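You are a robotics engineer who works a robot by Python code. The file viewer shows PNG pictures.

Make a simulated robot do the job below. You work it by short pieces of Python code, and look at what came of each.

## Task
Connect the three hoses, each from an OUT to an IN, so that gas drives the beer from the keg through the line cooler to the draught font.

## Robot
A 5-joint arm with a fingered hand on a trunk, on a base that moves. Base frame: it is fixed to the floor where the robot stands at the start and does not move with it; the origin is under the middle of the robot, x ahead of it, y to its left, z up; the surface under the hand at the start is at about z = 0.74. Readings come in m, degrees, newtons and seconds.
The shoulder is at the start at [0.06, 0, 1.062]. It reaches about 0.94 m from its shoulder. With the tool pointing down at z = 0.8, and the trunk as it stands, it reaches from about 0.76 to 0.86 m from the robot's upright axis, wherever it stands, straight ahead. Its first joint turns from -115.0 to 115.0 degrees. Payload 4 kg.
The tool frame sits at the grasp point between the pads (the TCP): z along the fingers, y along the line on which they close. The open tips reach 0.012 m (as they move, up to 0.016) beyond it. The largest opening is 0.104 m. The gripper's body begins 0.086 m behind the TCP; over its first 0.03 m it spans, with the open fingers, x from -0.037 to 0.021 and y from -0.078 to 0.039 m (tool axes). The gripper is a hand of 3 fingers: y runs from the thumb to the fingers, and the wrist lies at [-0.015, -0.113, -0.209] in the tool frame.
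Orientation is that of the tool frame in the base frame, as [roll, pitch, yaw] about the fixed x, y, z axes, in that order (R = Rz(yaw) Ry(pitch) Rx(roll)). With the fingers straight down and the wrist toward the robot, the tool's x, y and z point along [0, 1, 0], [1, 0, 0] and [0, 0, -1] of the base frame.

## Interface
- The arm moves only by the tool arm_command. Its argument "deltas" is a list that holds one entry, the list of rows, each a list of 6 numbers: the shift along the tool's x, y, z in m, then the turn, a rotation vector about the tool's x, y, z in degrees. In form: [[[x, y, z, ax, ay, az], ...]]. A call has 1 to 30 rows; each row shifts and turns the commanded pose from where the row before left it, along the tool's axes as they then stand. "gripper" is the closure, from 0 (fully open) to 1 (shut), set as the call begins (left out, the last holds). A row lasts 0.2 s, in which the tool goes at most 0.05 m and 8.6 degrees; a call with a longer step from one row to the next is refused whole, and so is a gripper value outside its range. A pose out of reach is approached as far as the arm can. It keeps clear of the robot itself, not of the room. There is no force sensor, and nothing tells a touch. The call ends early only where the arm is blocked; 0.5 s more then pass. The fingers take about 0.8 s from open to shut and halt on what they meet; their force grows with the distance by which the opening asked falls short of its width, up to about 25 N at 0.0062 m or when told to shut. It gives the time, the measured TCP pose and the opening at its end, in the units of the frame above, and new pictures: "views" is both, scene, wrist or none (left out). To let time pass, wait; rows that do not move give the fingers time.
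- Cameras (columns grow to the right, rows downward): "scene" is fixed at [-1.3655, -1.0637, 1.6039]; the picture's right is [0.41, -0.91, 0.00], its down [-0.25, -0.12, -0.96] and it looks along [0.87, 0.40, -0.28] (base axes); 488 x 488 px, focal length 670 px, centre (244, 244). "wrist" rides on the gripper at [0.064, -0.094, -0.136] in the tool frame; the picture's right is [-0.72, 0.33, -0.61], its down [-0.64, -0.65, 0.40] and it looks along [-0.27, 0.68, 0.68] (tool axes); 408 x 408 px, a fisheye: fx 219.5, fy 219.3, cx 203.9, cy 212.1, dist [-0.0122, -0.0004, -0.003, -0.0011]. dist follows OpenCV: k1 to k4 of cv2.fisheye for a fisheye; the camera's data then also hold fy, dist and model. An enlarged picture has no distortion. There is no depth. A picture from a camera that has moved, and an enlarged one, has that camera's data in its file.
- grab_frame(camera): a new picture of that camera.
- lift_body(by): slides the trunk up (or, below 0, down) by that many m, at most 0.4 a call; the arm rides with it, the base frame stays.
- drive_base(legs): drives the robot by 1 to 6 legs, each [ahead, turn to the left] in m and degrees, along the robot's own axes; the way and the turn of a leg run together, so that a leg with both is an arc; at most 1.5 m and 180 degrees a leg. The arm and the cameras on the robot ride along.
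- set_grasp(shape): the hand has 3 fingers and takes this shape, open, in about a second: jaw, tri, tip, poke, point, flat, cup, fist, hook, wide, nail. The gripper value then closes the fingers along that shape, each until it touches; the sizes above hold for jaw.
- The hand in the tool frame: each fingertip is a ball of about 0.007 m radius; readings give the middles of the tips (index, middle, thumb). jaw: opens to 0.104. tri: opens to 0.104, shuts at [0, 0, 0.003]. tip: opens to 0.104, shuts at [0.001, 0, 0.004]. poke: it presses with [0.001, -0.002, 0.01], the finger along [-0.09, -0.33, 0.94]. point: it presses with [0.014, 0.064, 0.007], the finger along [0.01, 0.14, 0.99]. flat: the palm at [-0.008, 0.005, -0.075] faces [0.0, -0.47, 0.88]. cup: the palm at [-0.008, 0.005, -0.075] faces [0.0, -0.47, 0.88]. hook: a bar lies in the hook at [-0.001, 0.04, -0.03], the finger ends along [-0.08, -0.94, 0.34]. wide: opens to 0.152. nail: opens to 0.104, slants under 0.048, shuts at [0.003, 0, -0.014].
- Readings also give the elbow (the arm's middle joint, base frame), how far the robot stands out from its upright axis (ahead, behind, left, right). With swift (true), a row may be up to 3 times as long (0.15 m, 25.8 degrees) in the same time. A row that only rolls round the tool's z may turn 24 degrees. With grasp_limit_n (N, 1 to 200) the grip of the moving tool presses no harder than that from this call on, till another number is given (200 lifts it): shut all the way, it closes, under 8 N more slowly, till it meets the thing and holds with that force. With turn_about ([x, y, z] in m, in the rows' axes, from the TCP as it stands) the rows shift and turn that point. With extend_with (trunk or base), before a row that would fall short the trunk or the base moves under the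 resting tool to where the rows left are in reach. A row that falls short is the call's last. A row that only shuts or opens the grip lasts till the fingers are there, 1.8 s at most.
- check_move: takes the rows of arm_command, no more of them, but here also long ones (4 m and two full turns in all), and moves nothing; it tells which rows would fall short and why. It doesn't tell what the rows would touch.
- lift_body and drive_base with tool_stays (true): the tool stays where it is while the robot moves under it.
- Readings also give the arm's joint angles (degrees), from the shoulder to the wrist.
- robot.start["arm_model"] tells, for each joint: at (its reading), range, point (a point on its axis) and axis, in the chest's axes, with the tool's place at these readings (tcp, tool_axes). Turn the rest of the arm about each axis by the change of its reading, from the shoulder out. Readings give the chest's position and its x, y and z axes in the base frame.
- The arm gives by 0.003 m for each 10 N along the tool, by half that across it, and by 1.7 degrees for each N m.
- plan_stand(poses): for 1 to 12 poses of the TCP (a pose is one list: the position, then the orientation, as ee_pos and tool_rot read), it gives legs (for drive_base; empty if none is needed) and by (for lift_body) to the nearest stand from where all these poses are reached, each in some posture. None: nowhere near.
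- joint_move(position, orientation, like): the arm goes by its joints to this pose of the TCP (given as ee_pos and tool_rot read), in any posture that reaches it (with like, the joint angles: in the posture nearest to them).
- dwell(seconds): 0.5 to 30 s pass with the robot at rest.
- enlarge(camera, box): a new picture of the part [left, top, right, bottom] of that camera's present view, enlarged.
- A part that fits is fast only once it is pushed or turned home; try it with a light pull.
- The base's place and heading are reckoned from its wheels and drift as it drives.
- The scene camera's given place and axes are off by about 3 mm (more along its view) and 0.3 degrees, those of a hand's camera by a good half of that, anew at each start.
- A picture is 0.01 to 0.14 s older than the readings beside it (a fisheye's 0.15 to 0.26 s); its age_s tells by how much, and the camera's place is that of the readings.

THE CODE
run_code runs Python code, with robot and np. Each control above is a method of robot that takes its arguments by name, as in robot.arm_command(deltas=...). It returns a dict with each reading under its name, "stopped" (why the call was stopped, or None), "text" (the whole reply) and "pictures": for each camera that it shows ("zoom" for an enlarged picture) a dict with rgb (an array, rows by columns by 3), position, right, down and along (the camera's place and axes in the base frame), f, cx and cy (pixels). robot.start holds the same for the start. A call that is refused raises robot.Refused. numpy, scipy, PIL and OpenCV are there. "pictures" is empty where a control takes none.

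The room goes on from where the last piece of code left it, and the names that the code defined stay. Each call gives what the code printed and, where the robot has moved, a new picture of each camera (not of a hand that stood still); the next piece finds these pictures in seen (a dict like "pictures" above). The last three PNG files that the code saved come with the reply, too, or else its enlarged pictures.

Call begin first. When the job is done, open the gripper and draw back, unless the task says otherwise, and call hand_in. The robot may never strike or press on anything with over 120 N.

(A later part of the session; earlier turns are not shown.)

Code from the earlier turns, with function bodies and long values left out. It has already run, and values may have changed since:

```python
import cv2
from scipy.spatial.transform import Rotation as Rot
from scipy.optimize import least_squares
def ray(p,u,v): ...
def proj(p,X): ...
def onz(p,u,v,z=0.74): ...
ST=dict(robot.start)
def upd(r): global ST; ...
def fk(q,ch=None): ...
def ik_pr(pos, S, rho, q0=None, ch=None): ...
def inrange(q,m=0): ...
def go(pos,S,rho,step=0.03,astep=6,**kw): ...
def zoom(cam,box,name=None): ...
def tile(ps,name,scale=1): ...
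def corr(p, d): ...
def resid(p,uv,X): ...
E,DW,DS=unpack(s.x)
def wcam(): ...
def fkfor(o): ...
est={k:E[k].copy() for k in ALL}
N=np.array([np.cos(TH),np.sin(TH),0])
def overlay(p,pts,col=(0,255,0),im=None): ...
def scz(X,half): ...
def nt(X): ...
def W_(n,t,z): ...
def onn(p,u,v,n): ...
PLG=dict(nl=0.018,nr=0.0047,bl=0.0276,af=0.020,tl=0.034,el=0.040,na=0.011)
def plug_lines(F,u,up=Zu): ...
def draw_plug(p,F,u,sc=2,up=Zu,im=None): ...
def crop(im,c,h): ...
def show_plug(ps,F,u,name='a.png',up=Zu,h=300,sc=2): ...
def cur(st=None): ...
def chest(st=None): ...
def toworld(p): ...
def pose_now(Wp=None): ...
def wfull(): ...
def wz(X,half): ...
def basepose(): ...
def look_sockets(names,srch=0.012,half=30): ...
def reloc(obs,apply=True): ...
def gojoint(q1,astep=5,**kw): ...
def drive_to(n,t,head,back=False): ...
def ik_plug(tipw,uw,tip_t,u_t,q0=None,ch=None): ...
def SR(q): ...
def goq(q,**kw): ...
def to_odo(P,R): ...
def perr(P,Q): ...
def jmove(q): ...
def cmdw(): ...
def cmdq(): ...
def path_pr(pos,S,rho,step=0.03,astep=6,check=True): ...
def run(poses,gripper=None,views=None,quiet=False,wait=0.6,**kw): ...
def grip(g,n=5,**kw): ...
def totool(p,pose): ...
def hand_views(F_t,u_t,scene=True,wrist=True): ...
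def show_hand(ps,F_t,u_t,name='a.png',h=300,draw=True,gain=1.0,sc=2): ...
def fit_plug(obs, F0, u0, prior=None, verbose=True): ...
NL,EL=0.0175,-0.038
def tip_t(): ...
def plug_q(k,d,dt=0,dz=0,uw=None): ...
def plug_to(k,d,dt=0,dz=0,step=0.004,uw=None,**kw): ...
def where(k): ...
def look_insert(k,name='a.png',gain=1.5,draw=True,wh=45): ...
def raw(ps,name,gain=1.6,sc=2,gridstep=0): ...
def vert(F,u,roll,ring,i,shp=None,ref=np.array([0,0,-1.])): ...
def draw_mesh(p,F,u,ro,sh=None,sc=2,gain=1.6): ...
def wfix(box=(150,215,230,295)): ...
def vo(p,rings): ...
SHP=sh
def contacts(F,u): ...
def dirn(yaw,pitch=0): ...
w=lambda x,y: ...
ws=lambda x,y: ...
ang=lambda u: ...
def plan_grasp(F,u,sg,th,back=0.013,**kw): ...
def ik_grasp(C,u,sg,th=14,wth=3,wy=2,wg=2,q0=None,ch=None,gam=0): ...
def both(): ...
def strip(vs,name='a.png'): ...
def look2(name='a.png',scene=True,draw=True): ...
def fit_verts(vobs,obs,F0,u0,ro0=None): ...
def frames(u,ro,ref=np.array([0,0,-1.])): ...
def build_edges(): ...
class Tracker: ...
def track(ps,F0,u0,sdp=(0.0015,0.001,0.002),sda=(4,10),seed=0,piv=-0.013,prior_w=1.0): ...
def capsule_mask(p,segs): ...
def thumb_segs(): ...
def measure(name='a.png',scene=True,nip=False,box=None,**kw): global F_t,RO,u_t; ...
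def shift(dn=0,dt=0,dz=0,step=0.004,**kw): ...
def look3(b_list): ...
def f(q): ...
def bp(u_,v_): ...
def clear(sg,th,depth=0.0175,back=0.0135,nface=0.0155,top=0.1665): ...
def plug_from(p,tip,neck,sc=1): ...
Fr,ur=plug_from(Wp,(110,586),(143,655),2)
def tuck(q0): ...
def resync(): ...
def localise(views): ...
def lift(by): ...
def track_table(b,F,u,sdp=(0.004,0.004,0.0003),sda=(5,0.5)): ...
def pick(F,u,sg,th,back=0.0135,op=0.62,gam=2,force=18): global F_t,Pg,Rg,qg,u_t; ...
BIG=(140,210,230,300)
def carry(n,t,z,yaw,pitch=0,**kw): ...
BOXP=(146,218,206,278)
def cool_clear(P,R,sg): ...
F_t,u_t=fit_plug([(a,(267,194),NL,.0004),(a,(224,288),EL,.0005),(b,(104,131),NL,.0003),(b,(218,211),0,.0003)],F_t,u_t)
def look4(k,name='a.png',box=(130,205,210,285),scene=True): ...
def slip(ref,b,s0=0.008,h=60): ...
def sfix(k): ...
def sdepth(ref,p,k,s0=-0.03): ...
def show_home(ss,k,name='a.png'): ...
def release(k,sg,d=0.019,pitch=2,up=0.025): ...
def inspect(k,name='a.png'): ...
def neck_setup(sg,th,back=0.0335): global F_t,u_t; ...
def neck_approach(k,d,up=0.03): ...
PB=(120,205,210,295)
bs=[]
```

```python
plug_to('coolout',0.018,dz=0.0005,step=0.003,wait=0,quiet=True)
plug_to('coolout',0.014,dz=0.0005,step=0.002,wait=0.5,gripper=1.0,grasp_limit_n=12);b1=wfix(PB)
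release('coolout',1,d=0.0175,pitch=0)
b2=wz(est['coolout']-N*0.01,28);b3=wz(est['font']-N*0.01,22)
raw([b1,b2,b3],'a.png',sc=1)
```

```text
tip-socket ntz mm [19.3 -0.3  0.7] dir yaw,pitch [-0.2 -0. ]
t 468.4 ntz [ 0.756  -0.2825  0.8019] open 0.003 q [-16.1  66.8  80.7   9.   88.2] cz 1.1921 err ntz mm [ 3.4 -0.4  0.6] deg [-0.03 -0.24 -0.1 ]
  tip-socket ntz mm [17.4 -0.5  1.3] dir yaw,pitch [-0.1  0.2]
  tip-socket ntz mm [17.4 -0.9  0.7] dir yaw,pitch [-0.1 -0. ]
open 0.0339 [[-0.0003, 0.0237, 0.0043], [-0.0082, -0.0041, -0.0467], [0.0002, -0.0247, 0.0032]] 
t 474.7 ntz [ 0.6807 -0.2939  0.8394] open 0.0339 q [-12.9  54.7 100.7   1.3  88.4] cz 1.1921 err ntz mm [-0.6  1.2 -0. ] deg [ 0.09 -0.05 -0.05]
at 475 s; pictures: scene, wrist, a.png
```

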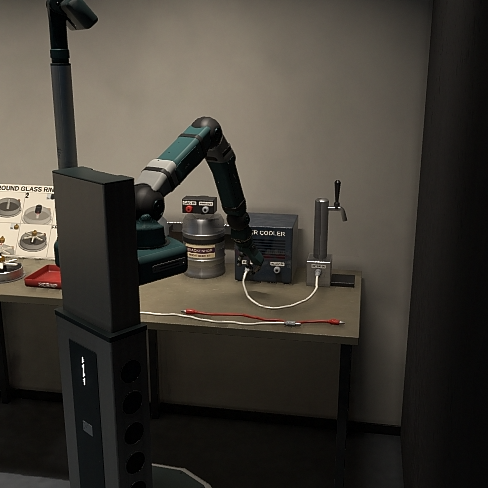

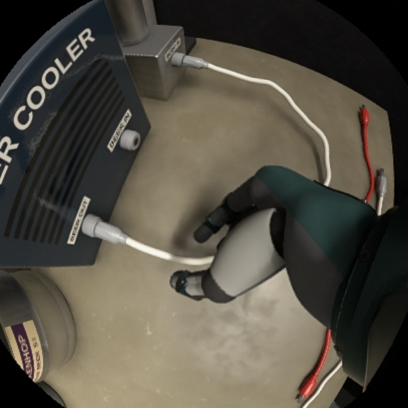

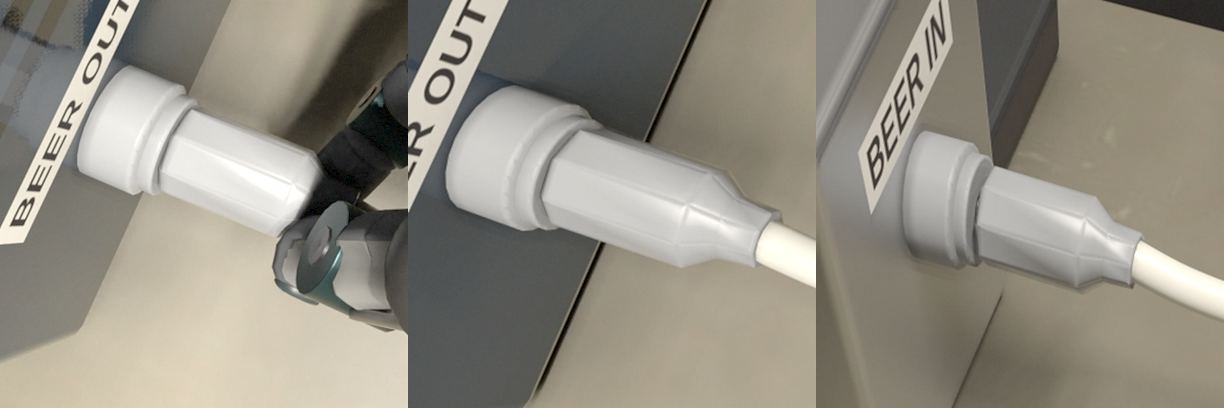

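```python
go(W_(0.62,-0.25,0.87),155,45,wait=0,quiet=True)
upd(robot.set_grasp(shape='tri'));grip(0.65,n=3)
qg=plan_grasp(Fr,ur,1,2,back=0.0135,wth=0.5,wy=4,wg=0.5,gam=2);Pg,Rg=fk(qg)
go(Pg+[0,0,0.05]+N*0.025,*SR(qg))
b=wz(Fr-0.011*ur,60)
F,u,ro=track_table(b,Fr,ur);tile([draw_mesh(b,F,u,ro,sc=2)],'a.png')
```

```text
open 0.0375 [[0.0078, 0.0241, 0.0049], [-0.0091, 0.0254, 0.0026], [-0.0003, -0.0246, 0.003]] 
[-25.8422  66.2419 137.8622 -63.1278   3.3433] {'yawmis': -9.7, 'gamma': 2.0, 'theta': 1.8, 'ok': 1.0, 'e': 0.0} TCP [ 0.4572 -0.1452  0.7513] ball z [0.748, 0.7473, 0.7478]
t 483.5 ntz [ 0.4837 -0.1445  0.8018] open 0.0375 q [-26.5  54.5 140.6 -54.    3.3] cz 1.1921 err ntz mm [1.2 0.6 0.4] deg [0.01 0.1  0.11]
track score 104.7 F [ 0.4727 -0.0202  0.7494] u [-0.2358  0.9718  0.0049] roll 9.1 tip [ 0.4686 -0.0032  0.7495]
[ 0.4547 -0.1308  0.7494] 90.0
at 484 s; pictures: scene, wrist, a.png
```

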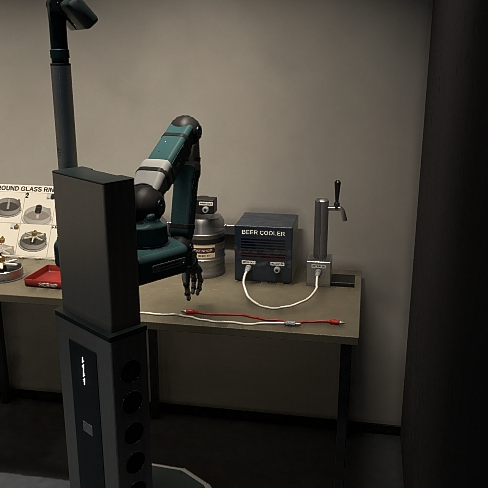

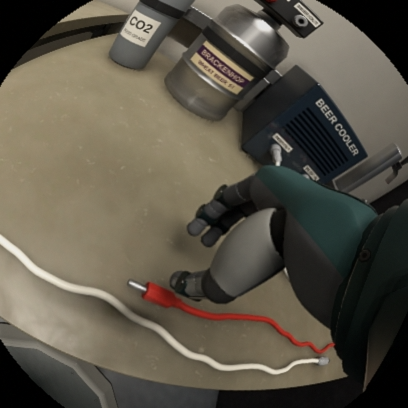

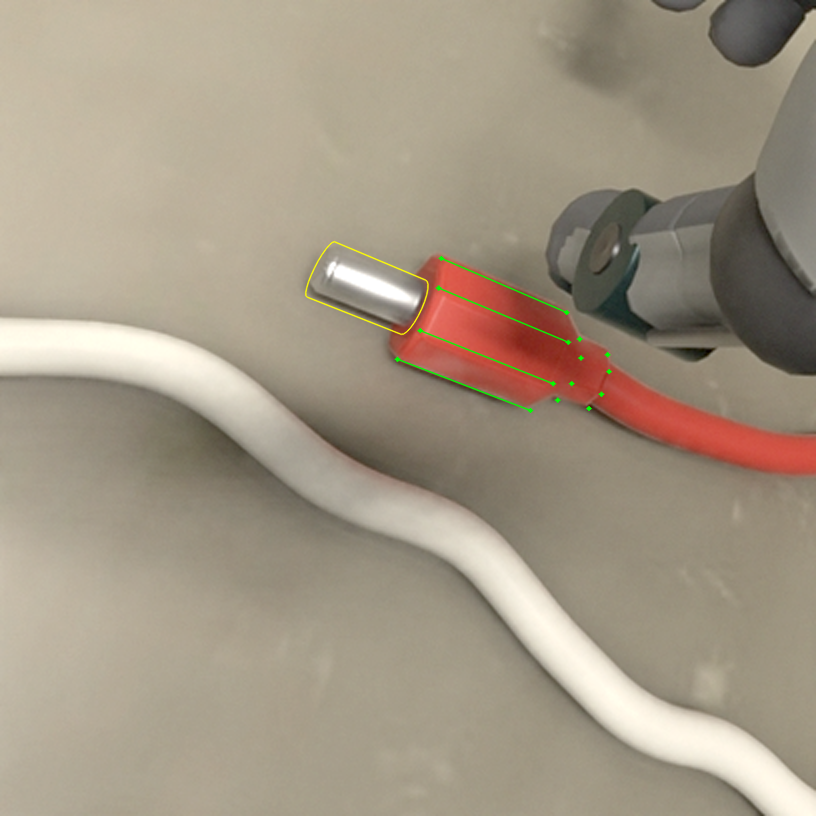

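```python
print([nt(onz(b,x/2,y/2,0.7455))[:2] for x,y in ((340,480),(420,510),(470,545))])
v=pick(F,u,1,1,op=0.74)
```

```text
[array([ 0.4274, -0.1304]), array([ 0.4269, -0.145 ]), array([ 0.4244, -0.1554])]
[-26.0781  66.208  137.9113 -63.1028   1.7526] {'yawmis': -9.6, 'gamma': 2.0, 'theta': 0.8, 'ok': 1.0, 'e': 0.0} TCP [ 0.4565 -0.1447  0.7512] ball z [0.7477, 0.7473, 0.7476]
t 485.1 pos [0.477, -0.0437, 0.7796] rot [177.8, -1.2, 92.7] open 0.0276 q [-26.2  60.4 141.7 -61.3   1.9] chest [0.0879, -0.0623, 1.1921] base [0.0845, -0.0627, -22.0] 
  err [0.1187 0.6151 0.4196] [ 0.0863 -0.1831 -0.0023]
t 487.4 ntz [ 0.4562 -0.1438  0.7574] open 0.0274 q [-26.1  65.1 138.7 -62.9   1.8] cz 1.1921 err ntz mm [0.1 0.1 0.8] deg [ 0.02 -0.16 -0.05]
t 489.0 ntz [ 0.4574 -0.1453  0.7522] open 0.0261 q [-26.   65.6 138.1 -62.6   1.9] cz 1.1921 err ntz mm [ 1.  -0.5  1.8] deg [ 0.03  0.09 -0.17]
open 0.014 [[0.0085, 0.0108, 0.0041], [-0.0082, 0.0141, 0.0044], [0.0004, -0.0166, 0.0029]] 
open 0.0123 [[0.0085, 0.0108, 0.0041], [-0.0085, 0.0132, 0.0037], [0.0005, -0.0161, 0.0024]] 
t 494.6 ntz [ 0.457  -0.1452  0.7706] open 0.0123 q [-26.1  62.  140.6 -61.6   1.9] cz 1.1921 err ntz mm [ 0.4 -0.  -0. ] deg [ 0.04 -0.02 -0.07]
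[[0.0085, 0.0108, 0.0041], [-0.0085, 0.0132, 0.0037], [0.0005, -0.0161, 0.0024]]
at 495 s; pictures: scene, wrist, a.png
```

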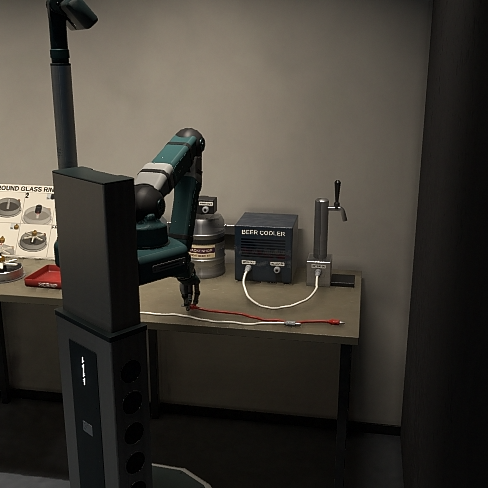

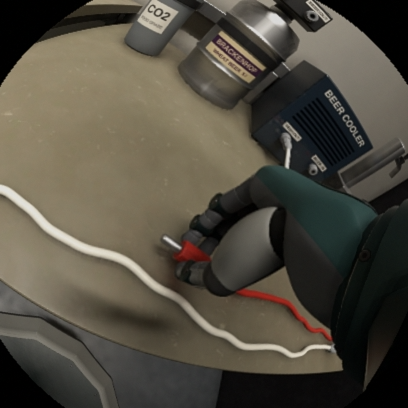

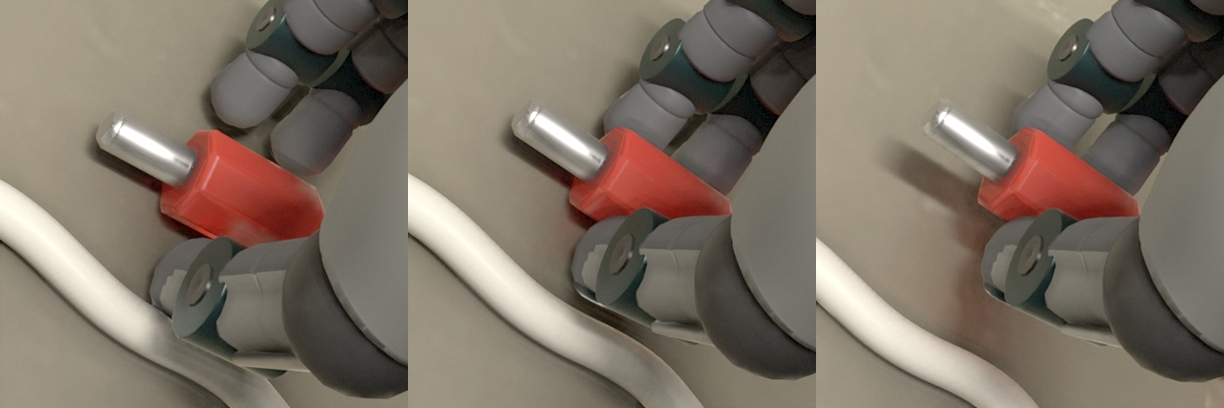

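```python
F_t=np.array([0.0135,-0.002,0.004]);u_t=np.array([1,-0.08,0.0]);u_t/=np.linalg.norm(u_t)
go(W_(0.50,-0.03,0.80),150,0,step=0.015,wait=0,quiet=True)
go(W_(0.50,0.04,0.92),172,15,step=0.015,wait=0.5);s1=robot.grab_frame(camera='scene')['pictures']['scene'];b1=wfix(BOXP)
go(W_(0.51,0.04,1.11),180,15,step=0.015,wait=0.5);b2=wfix(BOXP)
s2=zoom('scene',[130,170,330,370]);raw([b1,b2,s2],'a.png',sc=1)
```

```text
t 499.9 ntz [0.5009 0.0401 0.9174] open 0.0119 q [-52.9  32.6 120.9  18.6  14.9] cz 1.1921 err ntz mm [ 0.6  0.1 -1.4] deg [-0.08  0.17  0.06]
t 503.4 ntz [0.5117 0.0408 1.11  ] open 0.0117 q [-52.5  16.2 106.8  56.9  14.9] cz 1.1921 err ntz mm [1.3 0.7 0.2] deg [ 0.   -0.08  0.12]
at 504 s; pictures: scene, wrist, a.png
```

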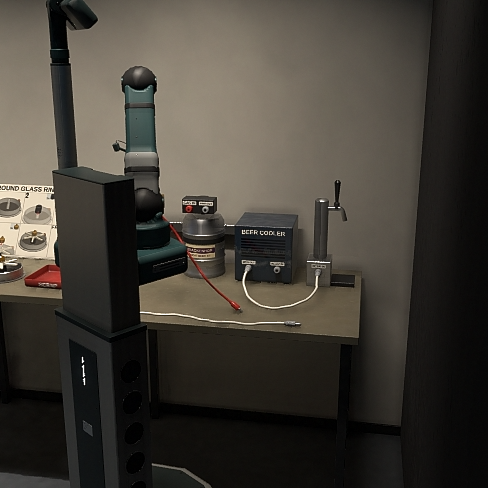

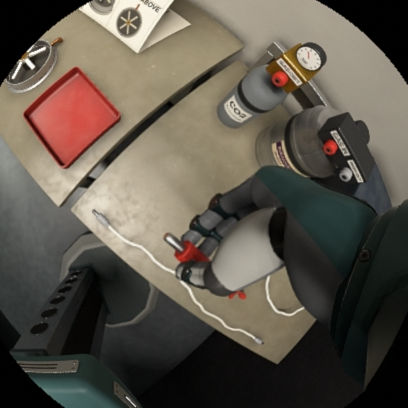

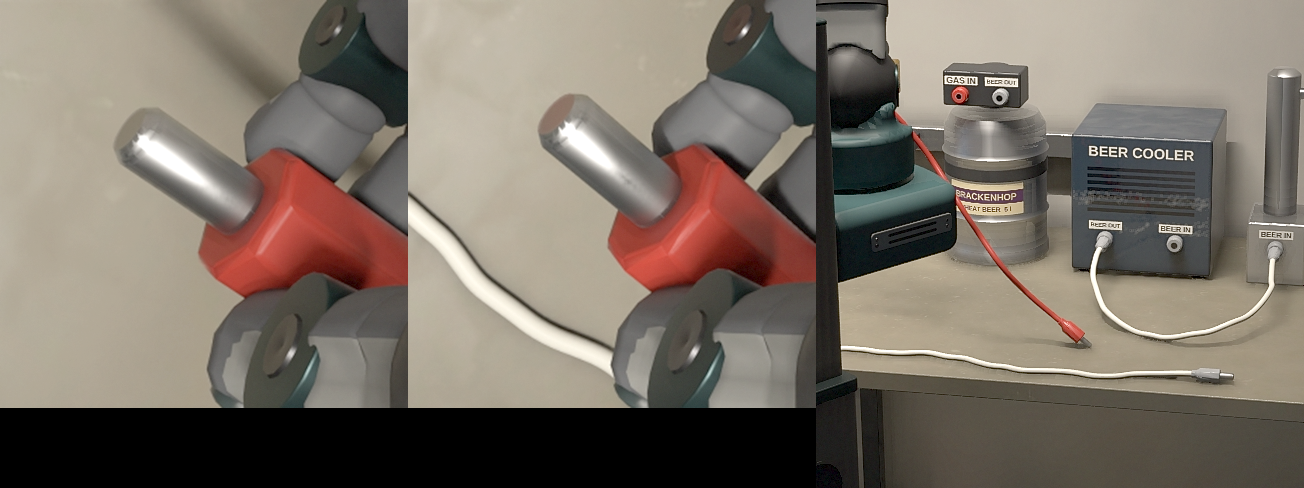

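```python
F_t=np.array([0.0135,-0.002,0.001]);u_t=np.array([1,-0.08,-0.2]);u_t/=np.linalg.norm(u_t)
def carry(n,t,z,yaw,pitch=0,**kw):
    kw.setdefault('step',0.015)
    q1,e=ik_plug(W_(n,t,z),dirn(yaw,pitch),tip_t(),u_t,cmdq());assert e<0.05 and inrange(q1,0.5),(q1,e)
    return goq(q1,**kw)
carry(0.56,0.05,1.13,72,30,wait=0,quiet=True)
carry(0.70,0.10,1.12,62,30,wait=0.5);b1=wfix(BOXP);s1=zoom('scene',[130,170,330,370])
carry(0.72,0.13,1.04,40,15,wait=0.5);b2=wfix(BOXP);s2=zoom('scene',[130,170,330,370])
raw([b1,s1,b2,s2],'a.png',sc=1)
```

```text
t 512.0 ntz [0.6876 0.0735 1.1073] open 0.0107 q [-48.9  26.5  95.   33.1  46.3] cz 1.1921 err ntz mm [-0.2 -1.1 -0.3] deg [ 0.06 -0.27 -0.17]
t 515.5 ntz [0.6994 0.1089 1.0352] open 0.0102 q [-51.7  46.3  70.9  59.1  64.3] cz 1.1921 err ntz mm [ 0.  -0.   0.8] deg [ 0.02 -0.1   0.31]
at 516 s; pictures: scene, wrist, a.png
```

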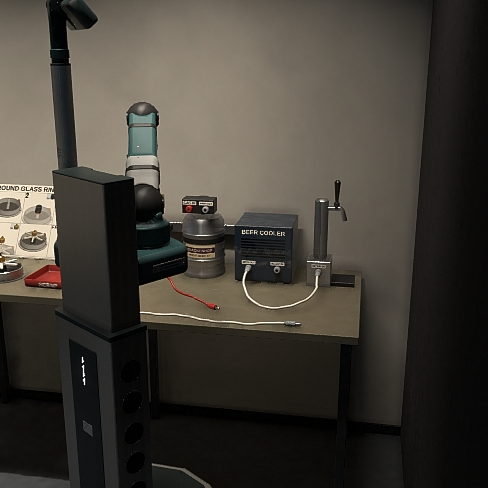

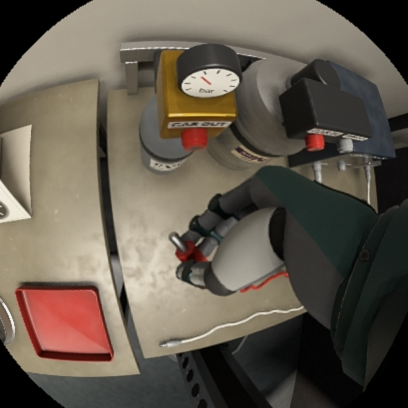

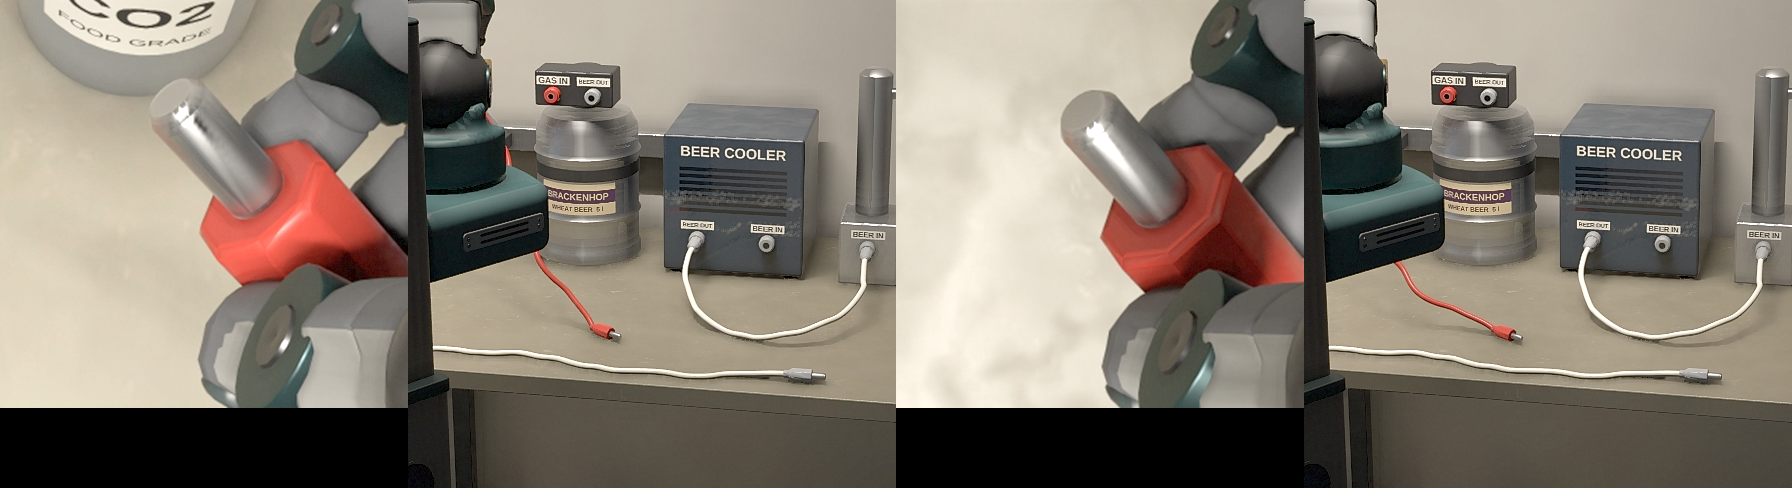

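```python
s2c=corr(s2,DS);Fr2,ur2=plug_from(s2c,(216,339),(191,330))
F_t=np.array([0.012,-0.002,-0.002]);u_t=np.array([1,-0.08,-0.45]);u_t/=np.linalg.norm(u_t)
qg=plan_grasp(W_(0.62,0.165,0.7494),dirn(105),1,6,wth=0.5,wy=4,wg=0.5,gam=2);Pg,Rg=fk(qg)
go(W_(0.66,0.16,0.93),165,35,step=0.02,wait=0,quiet=True)
go(Pg+[0,0,0.04],*SR(qg),step=0.02,wait=0.5);b1=wfix(BIG);s1=zoom('scene',[100,230,260,390])
raw([b1,s1],'a.png',sc=1)
```

```text
F [ 0.5059 -0.2209  0.7494] dir -122.1 len 49.9
[-59.9664  66.8941  99.8548 -26.1397   9.419 ] {'yawmis': 3.2, 'gamma': 2.0, 'theta': 6.1, 'ok': 1.0, 'e': 0.0} TCP [0.6253 0.1527 0.7519] ball z [0.7492, 0.7473, 0.7484]
t 522.6 ntz [0.6258 0.1515 0.7923] open 0.0116 q [-59.9  60.5 103.8 -23.6   9.4] cz 1.1921 err ntz mm [ 0.9 -0.4  0.4] deg [-0.01  0.04 -0.06]
at 523 s; pictures: scene, wrist, a.png
```

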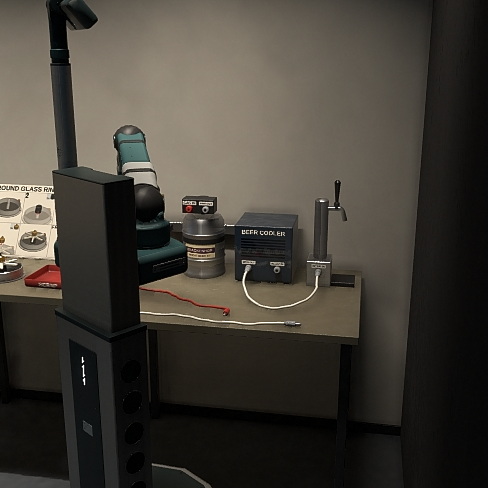

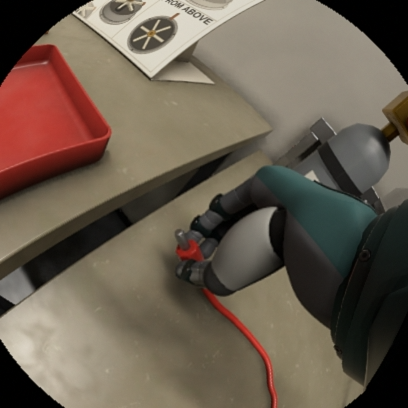

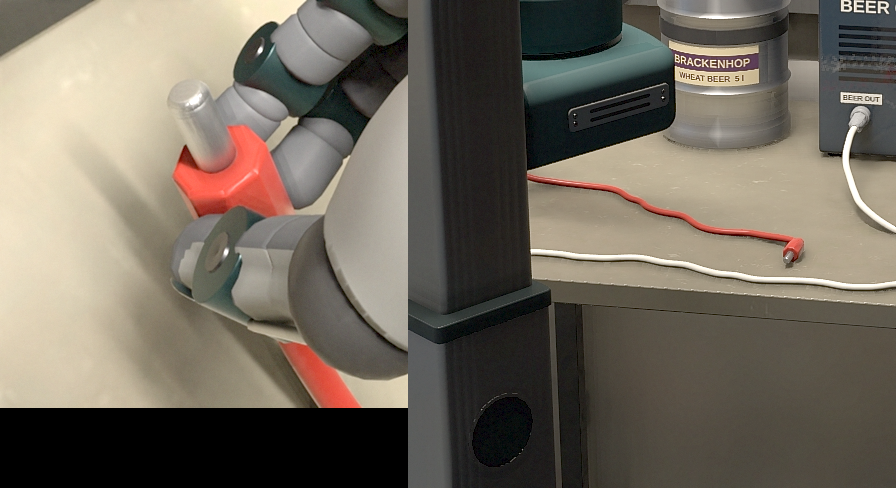

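```python
go(Pg+[0,0,0.012],*SR(qg),step=0.007,wait=0)
grip(0.66,n=4)
go(Pg+[0,0,0.035]+N*0.012,*SR(qg),step=0.01)
F0=W_(0.62,0.165,0.7494)
b=wz(F0-0.011*dirn(100),55)
F,u,ro=track_table(b,F0,dirn(100),sdp=(0.006,0.006,0.0003),sda=(12,0.5));tile([draw_mesh(b,F,u,ro,sc=1.5)],'a.png')
```

```text
t 523.7 ntz [0.6244 0.1525 0.7653] open 0.0116 q [-59.9  64.7 101.3 -25.4   9.3] cz 1.1922 err ntz mm [-0.4 -0.5  1.4] deg [-0.08  0.03 -0.02]
open 0.0355 [[0.0085, 0.0248, 0.0041], [-0.0089, 0.0253, 0.0042], [-0.0002, -0.0261, 0.0034]] 
t 527.6 ntz [0.6376 0.1524 0.7869] open 0.0353 q [-59.5  62.  101.1 -22.4   9.5] cz 1.1921 err ntz mm [ 0.7  0.7 -0.1] deg [0.04 0.03 0.02]
track score 69.9 F [0.5754 0.3165 0.7496] u [-0.2441  0.9697  0.0083] roll 1.4 tip [0.5711 0.3335 0.7497]
[0.6337 0.1724 0.7496] 90.5
at 528 s; pictures: scene, wrist, a.png
```

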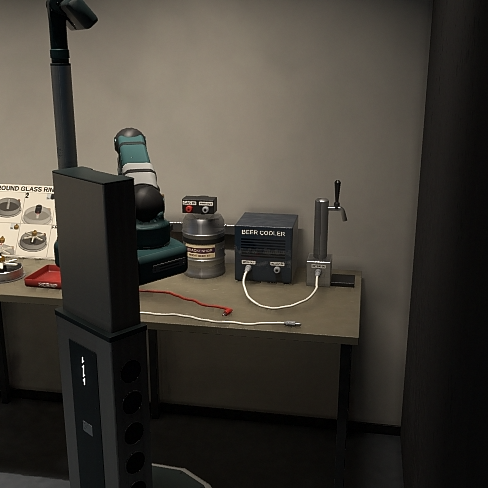

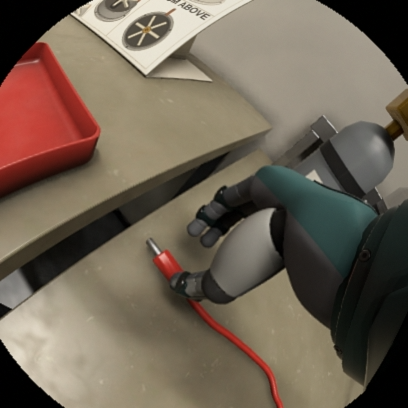

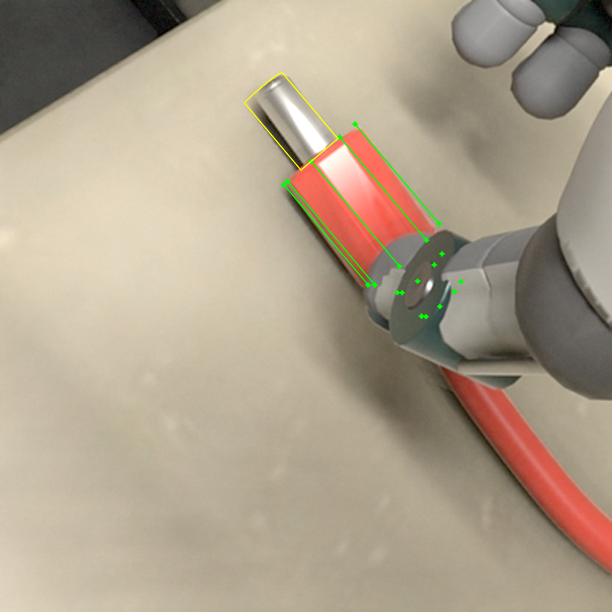

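```python
Wp=wfull()
for nme,(x,y) in dict(cardFR=(147,77),cardBR=(213,82),trayR=(101,135),trayFR=(97,158),tab2=(272,129)).items(): print(nme,nt(onz(Wp,x,y,0.76)))
v=pick(F,u,1,8,back=0.0145,op=0.64)
```

```text
cardFR [0.8296 0.4416 0.76  ]
cardBR [1.0754 0.4407 0.76  ]
trayR [0.6607 0.3176 0.76  ]
trayFR [0.6383 0.2882 0.76  ]
tab2 [1.1553 0.2424 0.76  ]
[-59.8336  67.6101  97.5746 -24.7239  12.3477] {'yawmis': 15.2, 'gamma': 1.9, 'theta': 8.3, 'ok': 1.0, 'e': 0.0} TCP [0.6358 0.1579 0.7522] ball z [0.7498, 0.7473, 0.7487]
t 528.8 pos [0.5895, 0.2897, 0.7797] rot [177.9, -7.8, 118.4] open 0.037 q [-59.8  63.3 100.4 -23.4  12.2] chest [0.088, -0.0622, 1.1921] base [0.0845, -0.0627, -22.0] 
  err [ 0.9572  0.546  -0.0275] [ 0.0695 -0.1949  0.0136]
t 531.1 ntz [0.6355 0.1581 0.7587] open 0.0373 q [-59.8  66.6  98.3 -24.6  12.3] cz 1.1921 err ntz mm [0.1 0.3 1.6] deg [ 0.06 -0.14  0.03]
t 532.9 ntz [0.6343 0.158  0.7542] open 0.0354 q [-59.9  67.3  97.8 -24.8  12.3] cz 1.1922 err ntz mm [-1.2  0.7  1.9] deg [ 0.05 -0.11  0.12]
open 0.0132 [[0.0097, 0.0149, 0.0049], [-0.0094, 0.011, 0.0042], [0.0, -0.0163, 0.0025]] 
open 0.0124 [[0.0097, 0.0149, 0.0049], [-0.0094, 0.011, 0.0042], [-0.0003, -0.0131, 0.0027]] 
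t 538.7 ntz [0.6352 0.1582 0.7734] open 0.0121 q [-59.9  64.5  99.8 -24.   12.3] cz 1.1921 err ntz mm [-0.4  0.5  0.2] deg [ 0.08 -0.15  0.13]
[[0.0097, 0.0149, 0.0049], [-0.0093, 0.0116, 0.0035], [-0.0006, -0.0155, 0.0033]]
at 539 s; pictures: scene, wrist, a.png
```

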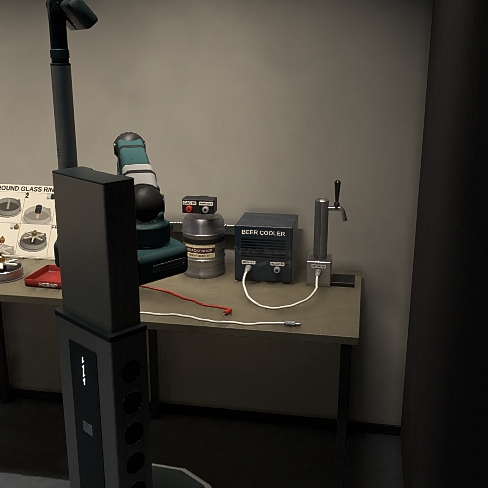

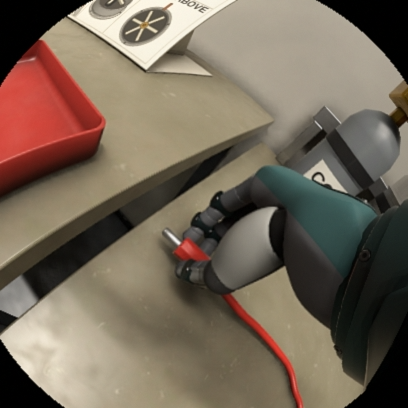

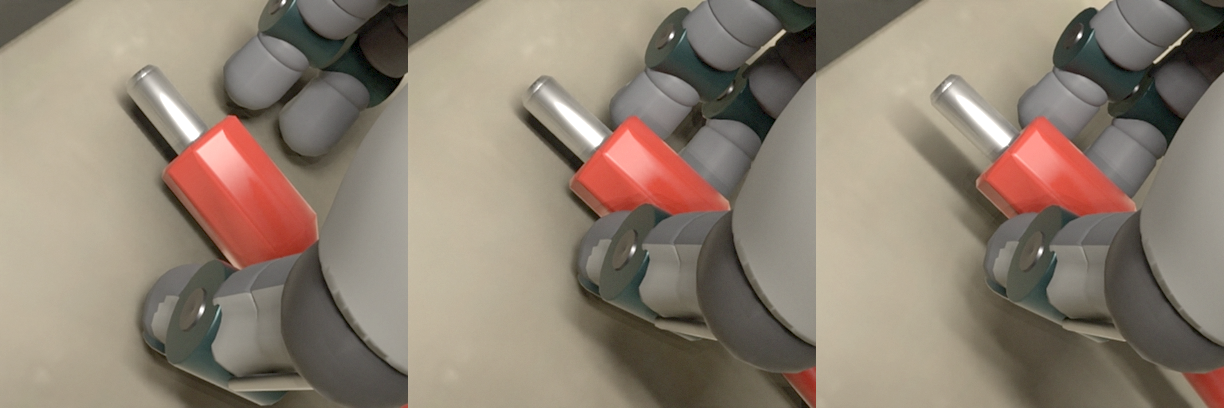

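```python
F_t=np.array([0.0145,0.0,0.006]);u_t=np.array([1,0.17,0.14]);u_t/=np.linalg.norm(u_t)
go(W_(0.66,0.20,0.83),143,18,step=0.015,wait=0,quiet=True)
go(W_(0.70,0.32,0.845),145,25,step=0.015,wait=0.5);b1=wfix(BOXP);s1=corr(zoom('scene',[130,250,250,370]),DS)
go(W_(0.68,0.19,0.86),155,35,step=0.02,wait=0.5);b2=wfix(BOXP);s2=corr(zoom('scene',[130,250,250,370]),DS)
raw([b1,s1,b2,s2],'a.png',sc=1)
```

```text
t 543.1 ntz [0.6991 0.3199 0.8435] open 0.0132 q [-68.8  69.3  66.    9.7  25.1] cz 1.1921 err ntz mm [-1.3  0.3 -1.6] deg [ 0.04 -0.03 -0.02]
t 545.6 ntz [0.6775 0.1901 0.8594] open 0.0132 q [-59.8  57.9  84.9  12.   35.1] cz 1.1921 err ntz mm [-1.9  0.3 -0.9] deg [ 0.08 -0.13 -0.02]
at 546 s; pictures: scene, wrist, a.png
```

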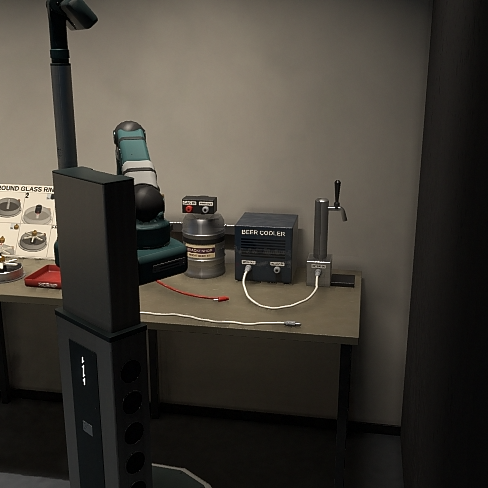

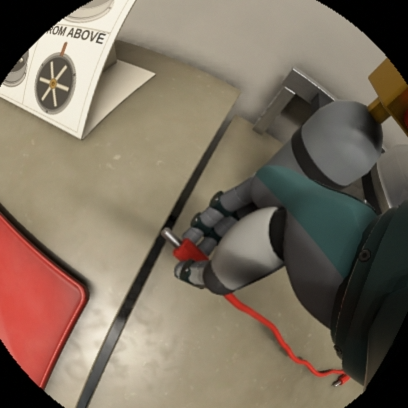

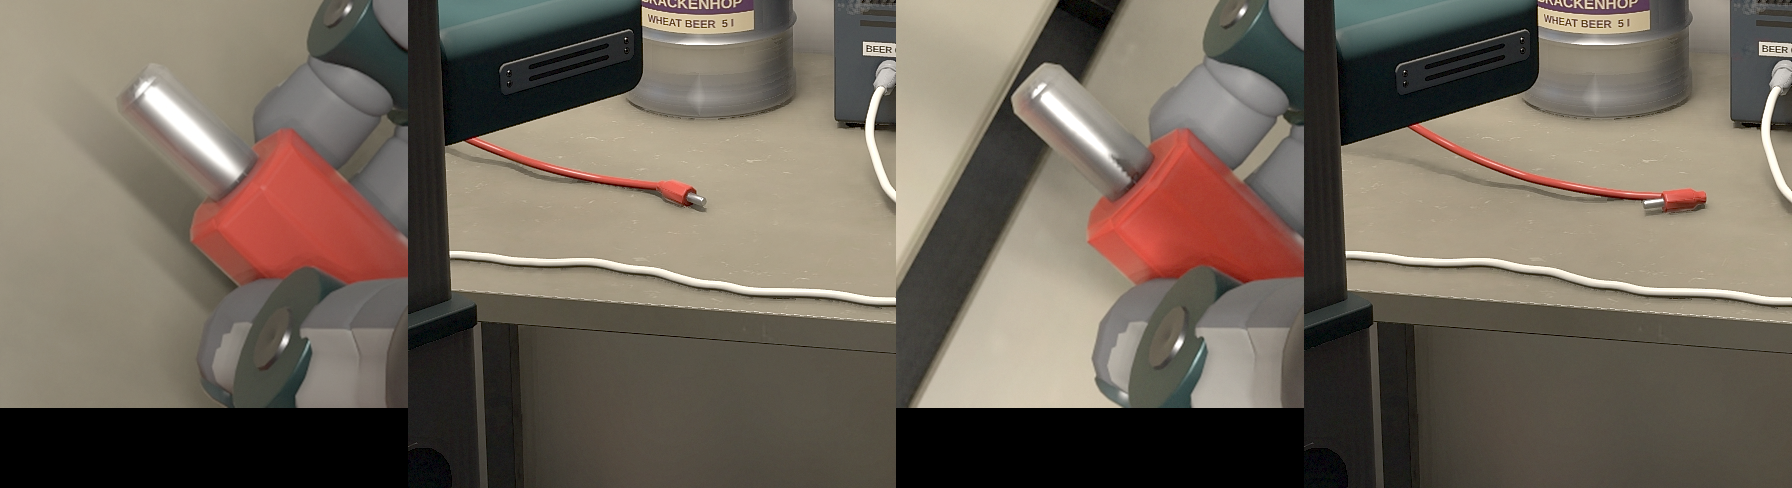

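```python
F_t=np.array([0.0145,0.0,0.005]);u_t=np.array([1,0.17,0.09]);u_t/=np.linalg.norm(u_t)
print(plug_q('gasout',0.026))
carry(0.72,0.13,0.96,35,0,step=0.03,astep=7.5,wait=0,quiet=True)
carry(0.762,0.094,1.0198,0,0,step=0.02,astep=7.5,wait=0.5);where('gasout')
a,b=look4('gasout',box=(140,212,200,272),scene=False);print(ST['fingertips'])
bs_=wz(est['gasout'],25);raw([bs_],'b.png',sc=1.5)
```

```text
[-48.5906  52.7565  62.6864  54.3853  99.8948]
t 549.8 ntz [0.7301 0.0894 1.0205] open 0.0124 q [-49.8  43.7  79.6  46.6 101.1] cz 1.1921 err ntz mm [ 0.2 -0.4 -1.1] deg [-0.03  0.18  0.12]
  tip-socket ntz mm [-27.5  -0.1  -1.2] dir yaw,pitch [ 0.1 -0.2]
[[0.0095, 0.0121, 0.003], [-0.0084, 0.0109, 0.0037], [0.0005, -0.0152, 0.0032]]
at 550 s; pictures: scene, wrist, a.png, b.png
```

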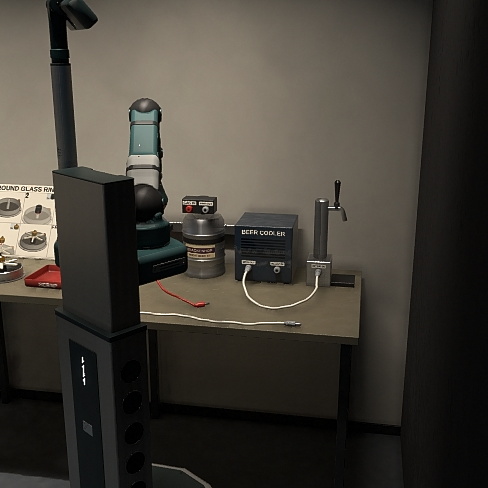

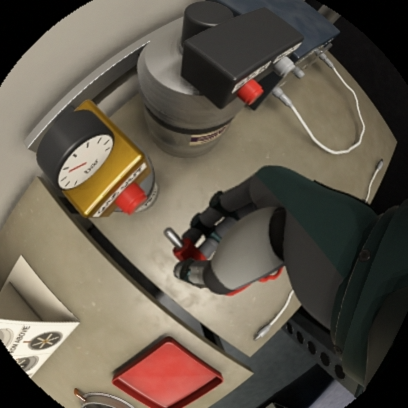

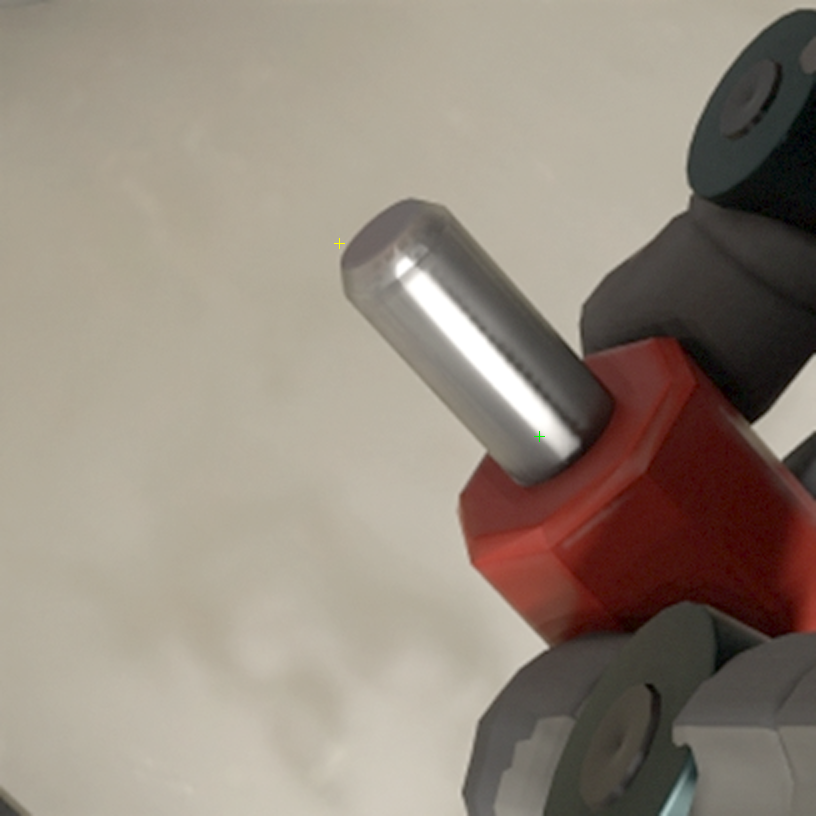

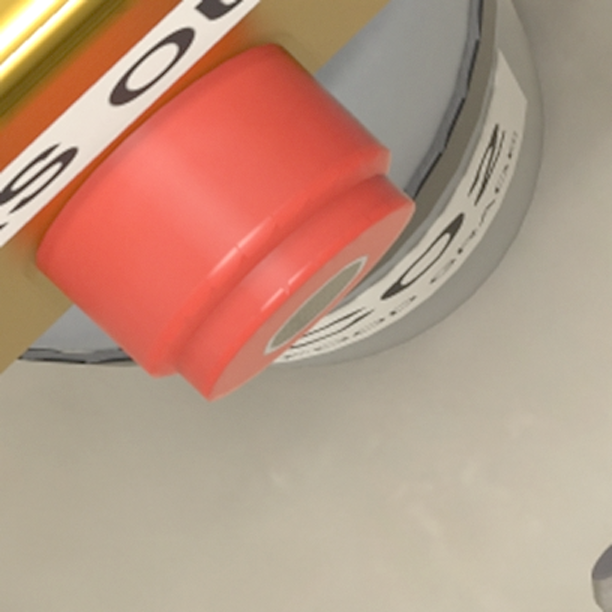

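```python
SHP['s'][3]=-0.0007
def fit_verts(vobs,obs,F0,u0,fingers=True,rad=0.014):
    e1=np.cross(u0,[0.1,0.2,1]);e1/=np.linalg.norm(e1);e2=np.cross(u0,e1)
    def up(x):
        u=u0+x[3]*e1+x[4]*e2;return F0+x[:3],u/np.linalg.norm(u),x[5]
    V=[(ray(p,*uv),ring,i) for p,uv,ring,i in vobs];O=[(ray(p,*uv),s,sg) for p,uv,s,sg in obs];ft=np.array(ST['fingertips'])
    def rr(od,X):
        v=X-od[0];return v-od[1]*(v@od[1])
    def f(x,sgn):
        F,u,ro=up(x);r=[]
        for od,ring,i in V: r+=list(rr(od,vert(F,u,ro,ring,sgn*i))/0.00025)
        for od,s,sg in O: r+=list(rr(od,F+s*u)/sg)
        if fingers: r+=[(np.linalg.norm(np.cross(t-F,u))-rad)/0.001 for t in ft]
        return np.array(r+list(x[:3]/0.005)+list(x[3:5]/0.5))
    c=[(np.sum(f(np.array([0,0,0,0,0,r0]),sgn)**2),r0,sgn) for sgn in (1,-1) for r0 in np.arange(0,6.28,0.4)];c.sort()
    best=min([(least_squares(f,[0,0,0,0,0,r0],args=(sgn,),x_scale=[.001]*3+[.05]*3,max_nfev=30),sgn) for _,r0,sgn in c[:3]],key=lambda t:t[0].cost)
    s=best[0];F,u,ro=up(s.x)
    print('cost',round(s.cost,1),'F',F,'u',u,'roll',round(np.degrees(ro)%45,1),'tip',F+NL*u,'sd',np.round(np.sqrt(np.diag(np.linalg.inv(s.jac.T@s.jac)))[:5]*[1e3,1e3,1e3,57,57],1))
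    return F,u,ro
vv=vo(b,[[],[],[],[(458,505),(470,562),(552,553),(647,474),(697,382),(675,338)]]);oo=[(b,w(378,231),NL,0.0002),(b,w(553,425),0,0.0004)]
fit_verts(vv,oo,F_t,u_t,fingers=False)
F_t,u_t,RO=fit_verts(vv,oo,F_t,u_t);contacts(F_t,u_t);where('gasout')
eS=nt(resid(bs_,(316/1.5,306/1.5),est['gasout']))*1000;print('socket resid',eS)
tile([draw_mesh(b,F_t,u_t,RO,sc=1.5)],'b.png')
for pch in (0,3,6): print(pch,plug_q('gasout',0.013,uw=dirn(0,pch)))
```

```text
cost 8.9 F [ 0.0158 -0.0043 -0.0032] u [ 0.9785  0.0236 -0.2051] roll 19.7 tip [ 0.0329 -0.0039 -0.0068] sd [0.4 0.8 1.2 0.8 1.2]
cost 13.2 F [ 0.015  -0.0026 -0.0007] u [ 0.9781  0.0184 -0.2071] roll 19.6 tip [ 0.0321 -0.0023 -0.0043] sd [0.3 0.5 0.7 0.8 1.2]
index s -5.8 radial 15.0 [ 0.3 14.8  2.5]
middle s -23.5 radial 14.0 [-0.4 13.9 -0.5]
thumb s -15.2 radial 12.3 [  0.4 -12.3   0.8]
  tip-socket ntz mm [-28.9  -3.   10.4] dir yaw,pitch [-4.2 18.3]
socket resid [-0.2539 -0.3742 -0.065 ]
Traceback (most recent call last):
  File "code94", line 25, in <module>
    for pch in (0,3,6): print(pch,plug_q('gasout',0.013,uw=dirn(0,pch)))
                                  ~~~~~~^^^^^^^^^^^^^^^^^^^^^^^^^^^^^^^
  File "code26", line 3, in plug_q
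    q,e=ik_plug(est[k]+N*d+T*dt+Zu*dz,N if uw is None else uw,tip_t(),u_t);assert e<0.05 and inrange(q,0.5),(q,e);return q
                                                                                  ^^^^^^^^^^^^^^^^^^^^^^^^^
AssertionError: (array([-48.8101,  78.5141,  12.2958,  97.8609,  96.6683]), np.float64(0.9173898229765874))
at 553 s; pictures: b.png
```

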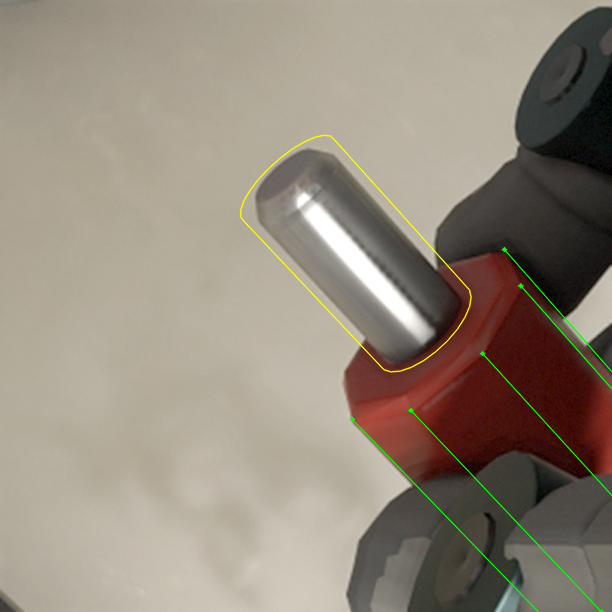

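```python
PLG['nr']=0.004
b_old=b
for pch in (3,5): print(pch,plug_q('gasout',0.013,uw=dirn(0,pch)))
plug_to('gasout',-0.005,dt=0.0003,dz=-0.0005,uw=dirn(0,4),step=0.008,wait=0.5)
a,b=look4('gasout',box=(140,212,200,272),scene=False);print(ST['fingertips'])
```

```text
3 [-48.8062  68.4183  32.0509  85.601   96.6081]
5 [-48.8034  64.9009  38.9845  80.1177  96.5688]
t 557.8 ntz [0.7544 0.0918 1.0197] open 0.0128 q [-49.2  61.4  45.4  78.3  97.3] cz 1.1921 err ntz mm [2.  0.9 1.5] deg [-0.05  0.05 -0.28]
  tip-socket ntz mm [-3.  1.  1.] dir yaw,pitch [-0.3  3.9]
[[0.0088, 0.011, 0.0031], [-0.0092, 0.0128, 0.0034], [-0.0011, -0.0154, 0.003]]
at 558 s; pictures: scene, wrist, a.png
```

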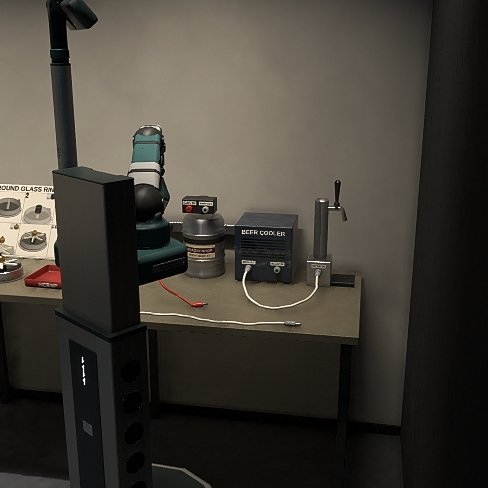

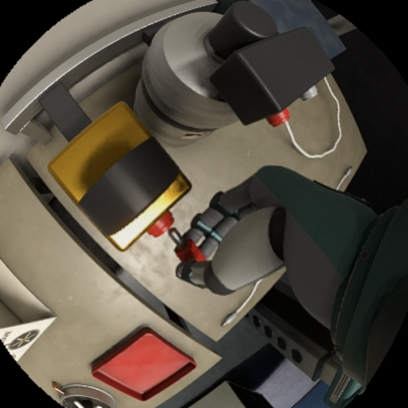

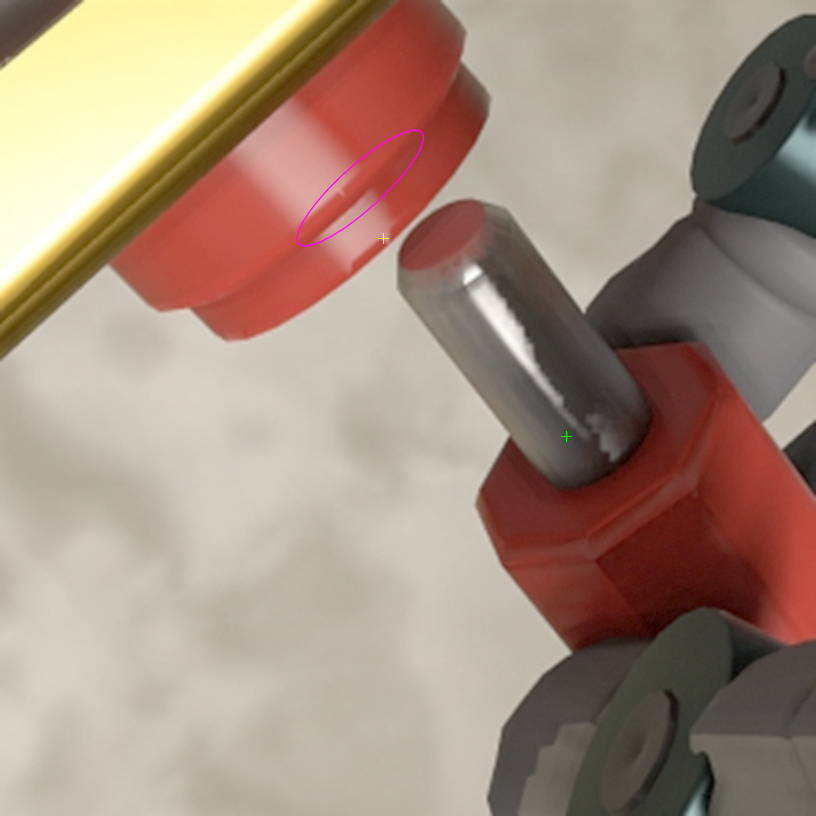

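```python
vv=vo(b,[[],[],[],[(476,503),(503,567),(595,558),(695,492),(728,385),(705,345)]]);oo=[(b,w(440,235),NL,0.0002),(b,w(590,430),0,0.0004)]
F_t,u_t,RO=fit_verts(vv,oo,F_t,u_t);where('gasout')
REF=(b,F_t.copy(),u_t.copy());RB=(140,212,200,272)
def rot_inhand(F,u,th,ps,piv=-0.015):
    C=F+piv*u;Rr=Rot.from_rotvec([0,th,ps]).as_matrix();u2=Rr@u;return C-piv*u2,u2
def retrack(s0=0.011,h=42):
    global F_t,u_t
    ref,F0,u0=REF;b2=zoom('wrist',RB);c=proj(ref,F0+s0*u0).astype(int)
    g=lambda p:cv2.cvtColor(p['rgb'],cv2.COLOR_RGB2GRAY).astype(np.float32)
    A,B=g(ref),g(b2);t=A[c[1]-h+12:c[1]+h,c[0]-h+12:c[0]+h]
    m=cv2.matchTemplate(B,t,cv2.TM_CCOEFF_NORMED);y,x=np.unravel_index(np.argmax(m),m.shape)
    d=np.array([x-(c[0]-h+12),y-(c[1]-h+12)],float);tgt=proj(ref,F0+s0*u0)+d
    def f(z):
        F,u=rot_inhand(F0,u0,*z);return np.concatenate([proj(ref,F+s0*u)-tgt,[z[1]/0.01]])
    z=least_squares(f,[0,0]).x;F_t,u_t=rot_inhand(F0,u0,*z);print('retrack',d,round(float(m.max()),2),np.degrees(z));return b2
b1=retrack();where('gasout')
def cur_dir(): return cmdw()[1]@u_t
plug_to('gasout',-0.003,dt=0.0002,dz=-0.0008,uw=cur_dir(),step=0.004,wait=0)
b2=retrack();where('gasout')
a,b=look4('gasout',box=RB,scene=False)
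```

```text
cost 12.5 F [ 0.0135 -0.0023 -0.002 ] u [ 0.9438 -0.0021 -0.3306] roll 22.2 tip [ 0.03   -0.0023 -0.0078] sd [0.3 0.5 0.7 0.8 1.1]
  tip-socket ntz mm [-4.5 -1.2  3.9] dir yaw,pitch [-3.7 10.5]
retrack [0. 0.] 1.0 [0. 0.]
  tip-socket ntz mm [-4.5 -1.2  3.9] dir yaw,pitch [-3.7 10.5]
t 558.6 ntz [0.7565 0.0932 1.0149] open 0.0128 q [-49.3  62.2  44.5  78.4  97.4] cz 1.1921 err ntz mm [0.1 0.2 0.4] deg [-0.06  0.08 -0.29]
  tip-socket ntz mm [-2.9  0.3 -0.5] dir yaw,pitch [-3.7 10.5]
retrack [2. 2.] 0.99 [ 0.9756 -0.6126]
  tip-socket ntz mm [-3.   0.3  0.1] dir yaw,pitch [-3.8 11.6]
at 559 s; pictures: scene, wrist, a.png
```

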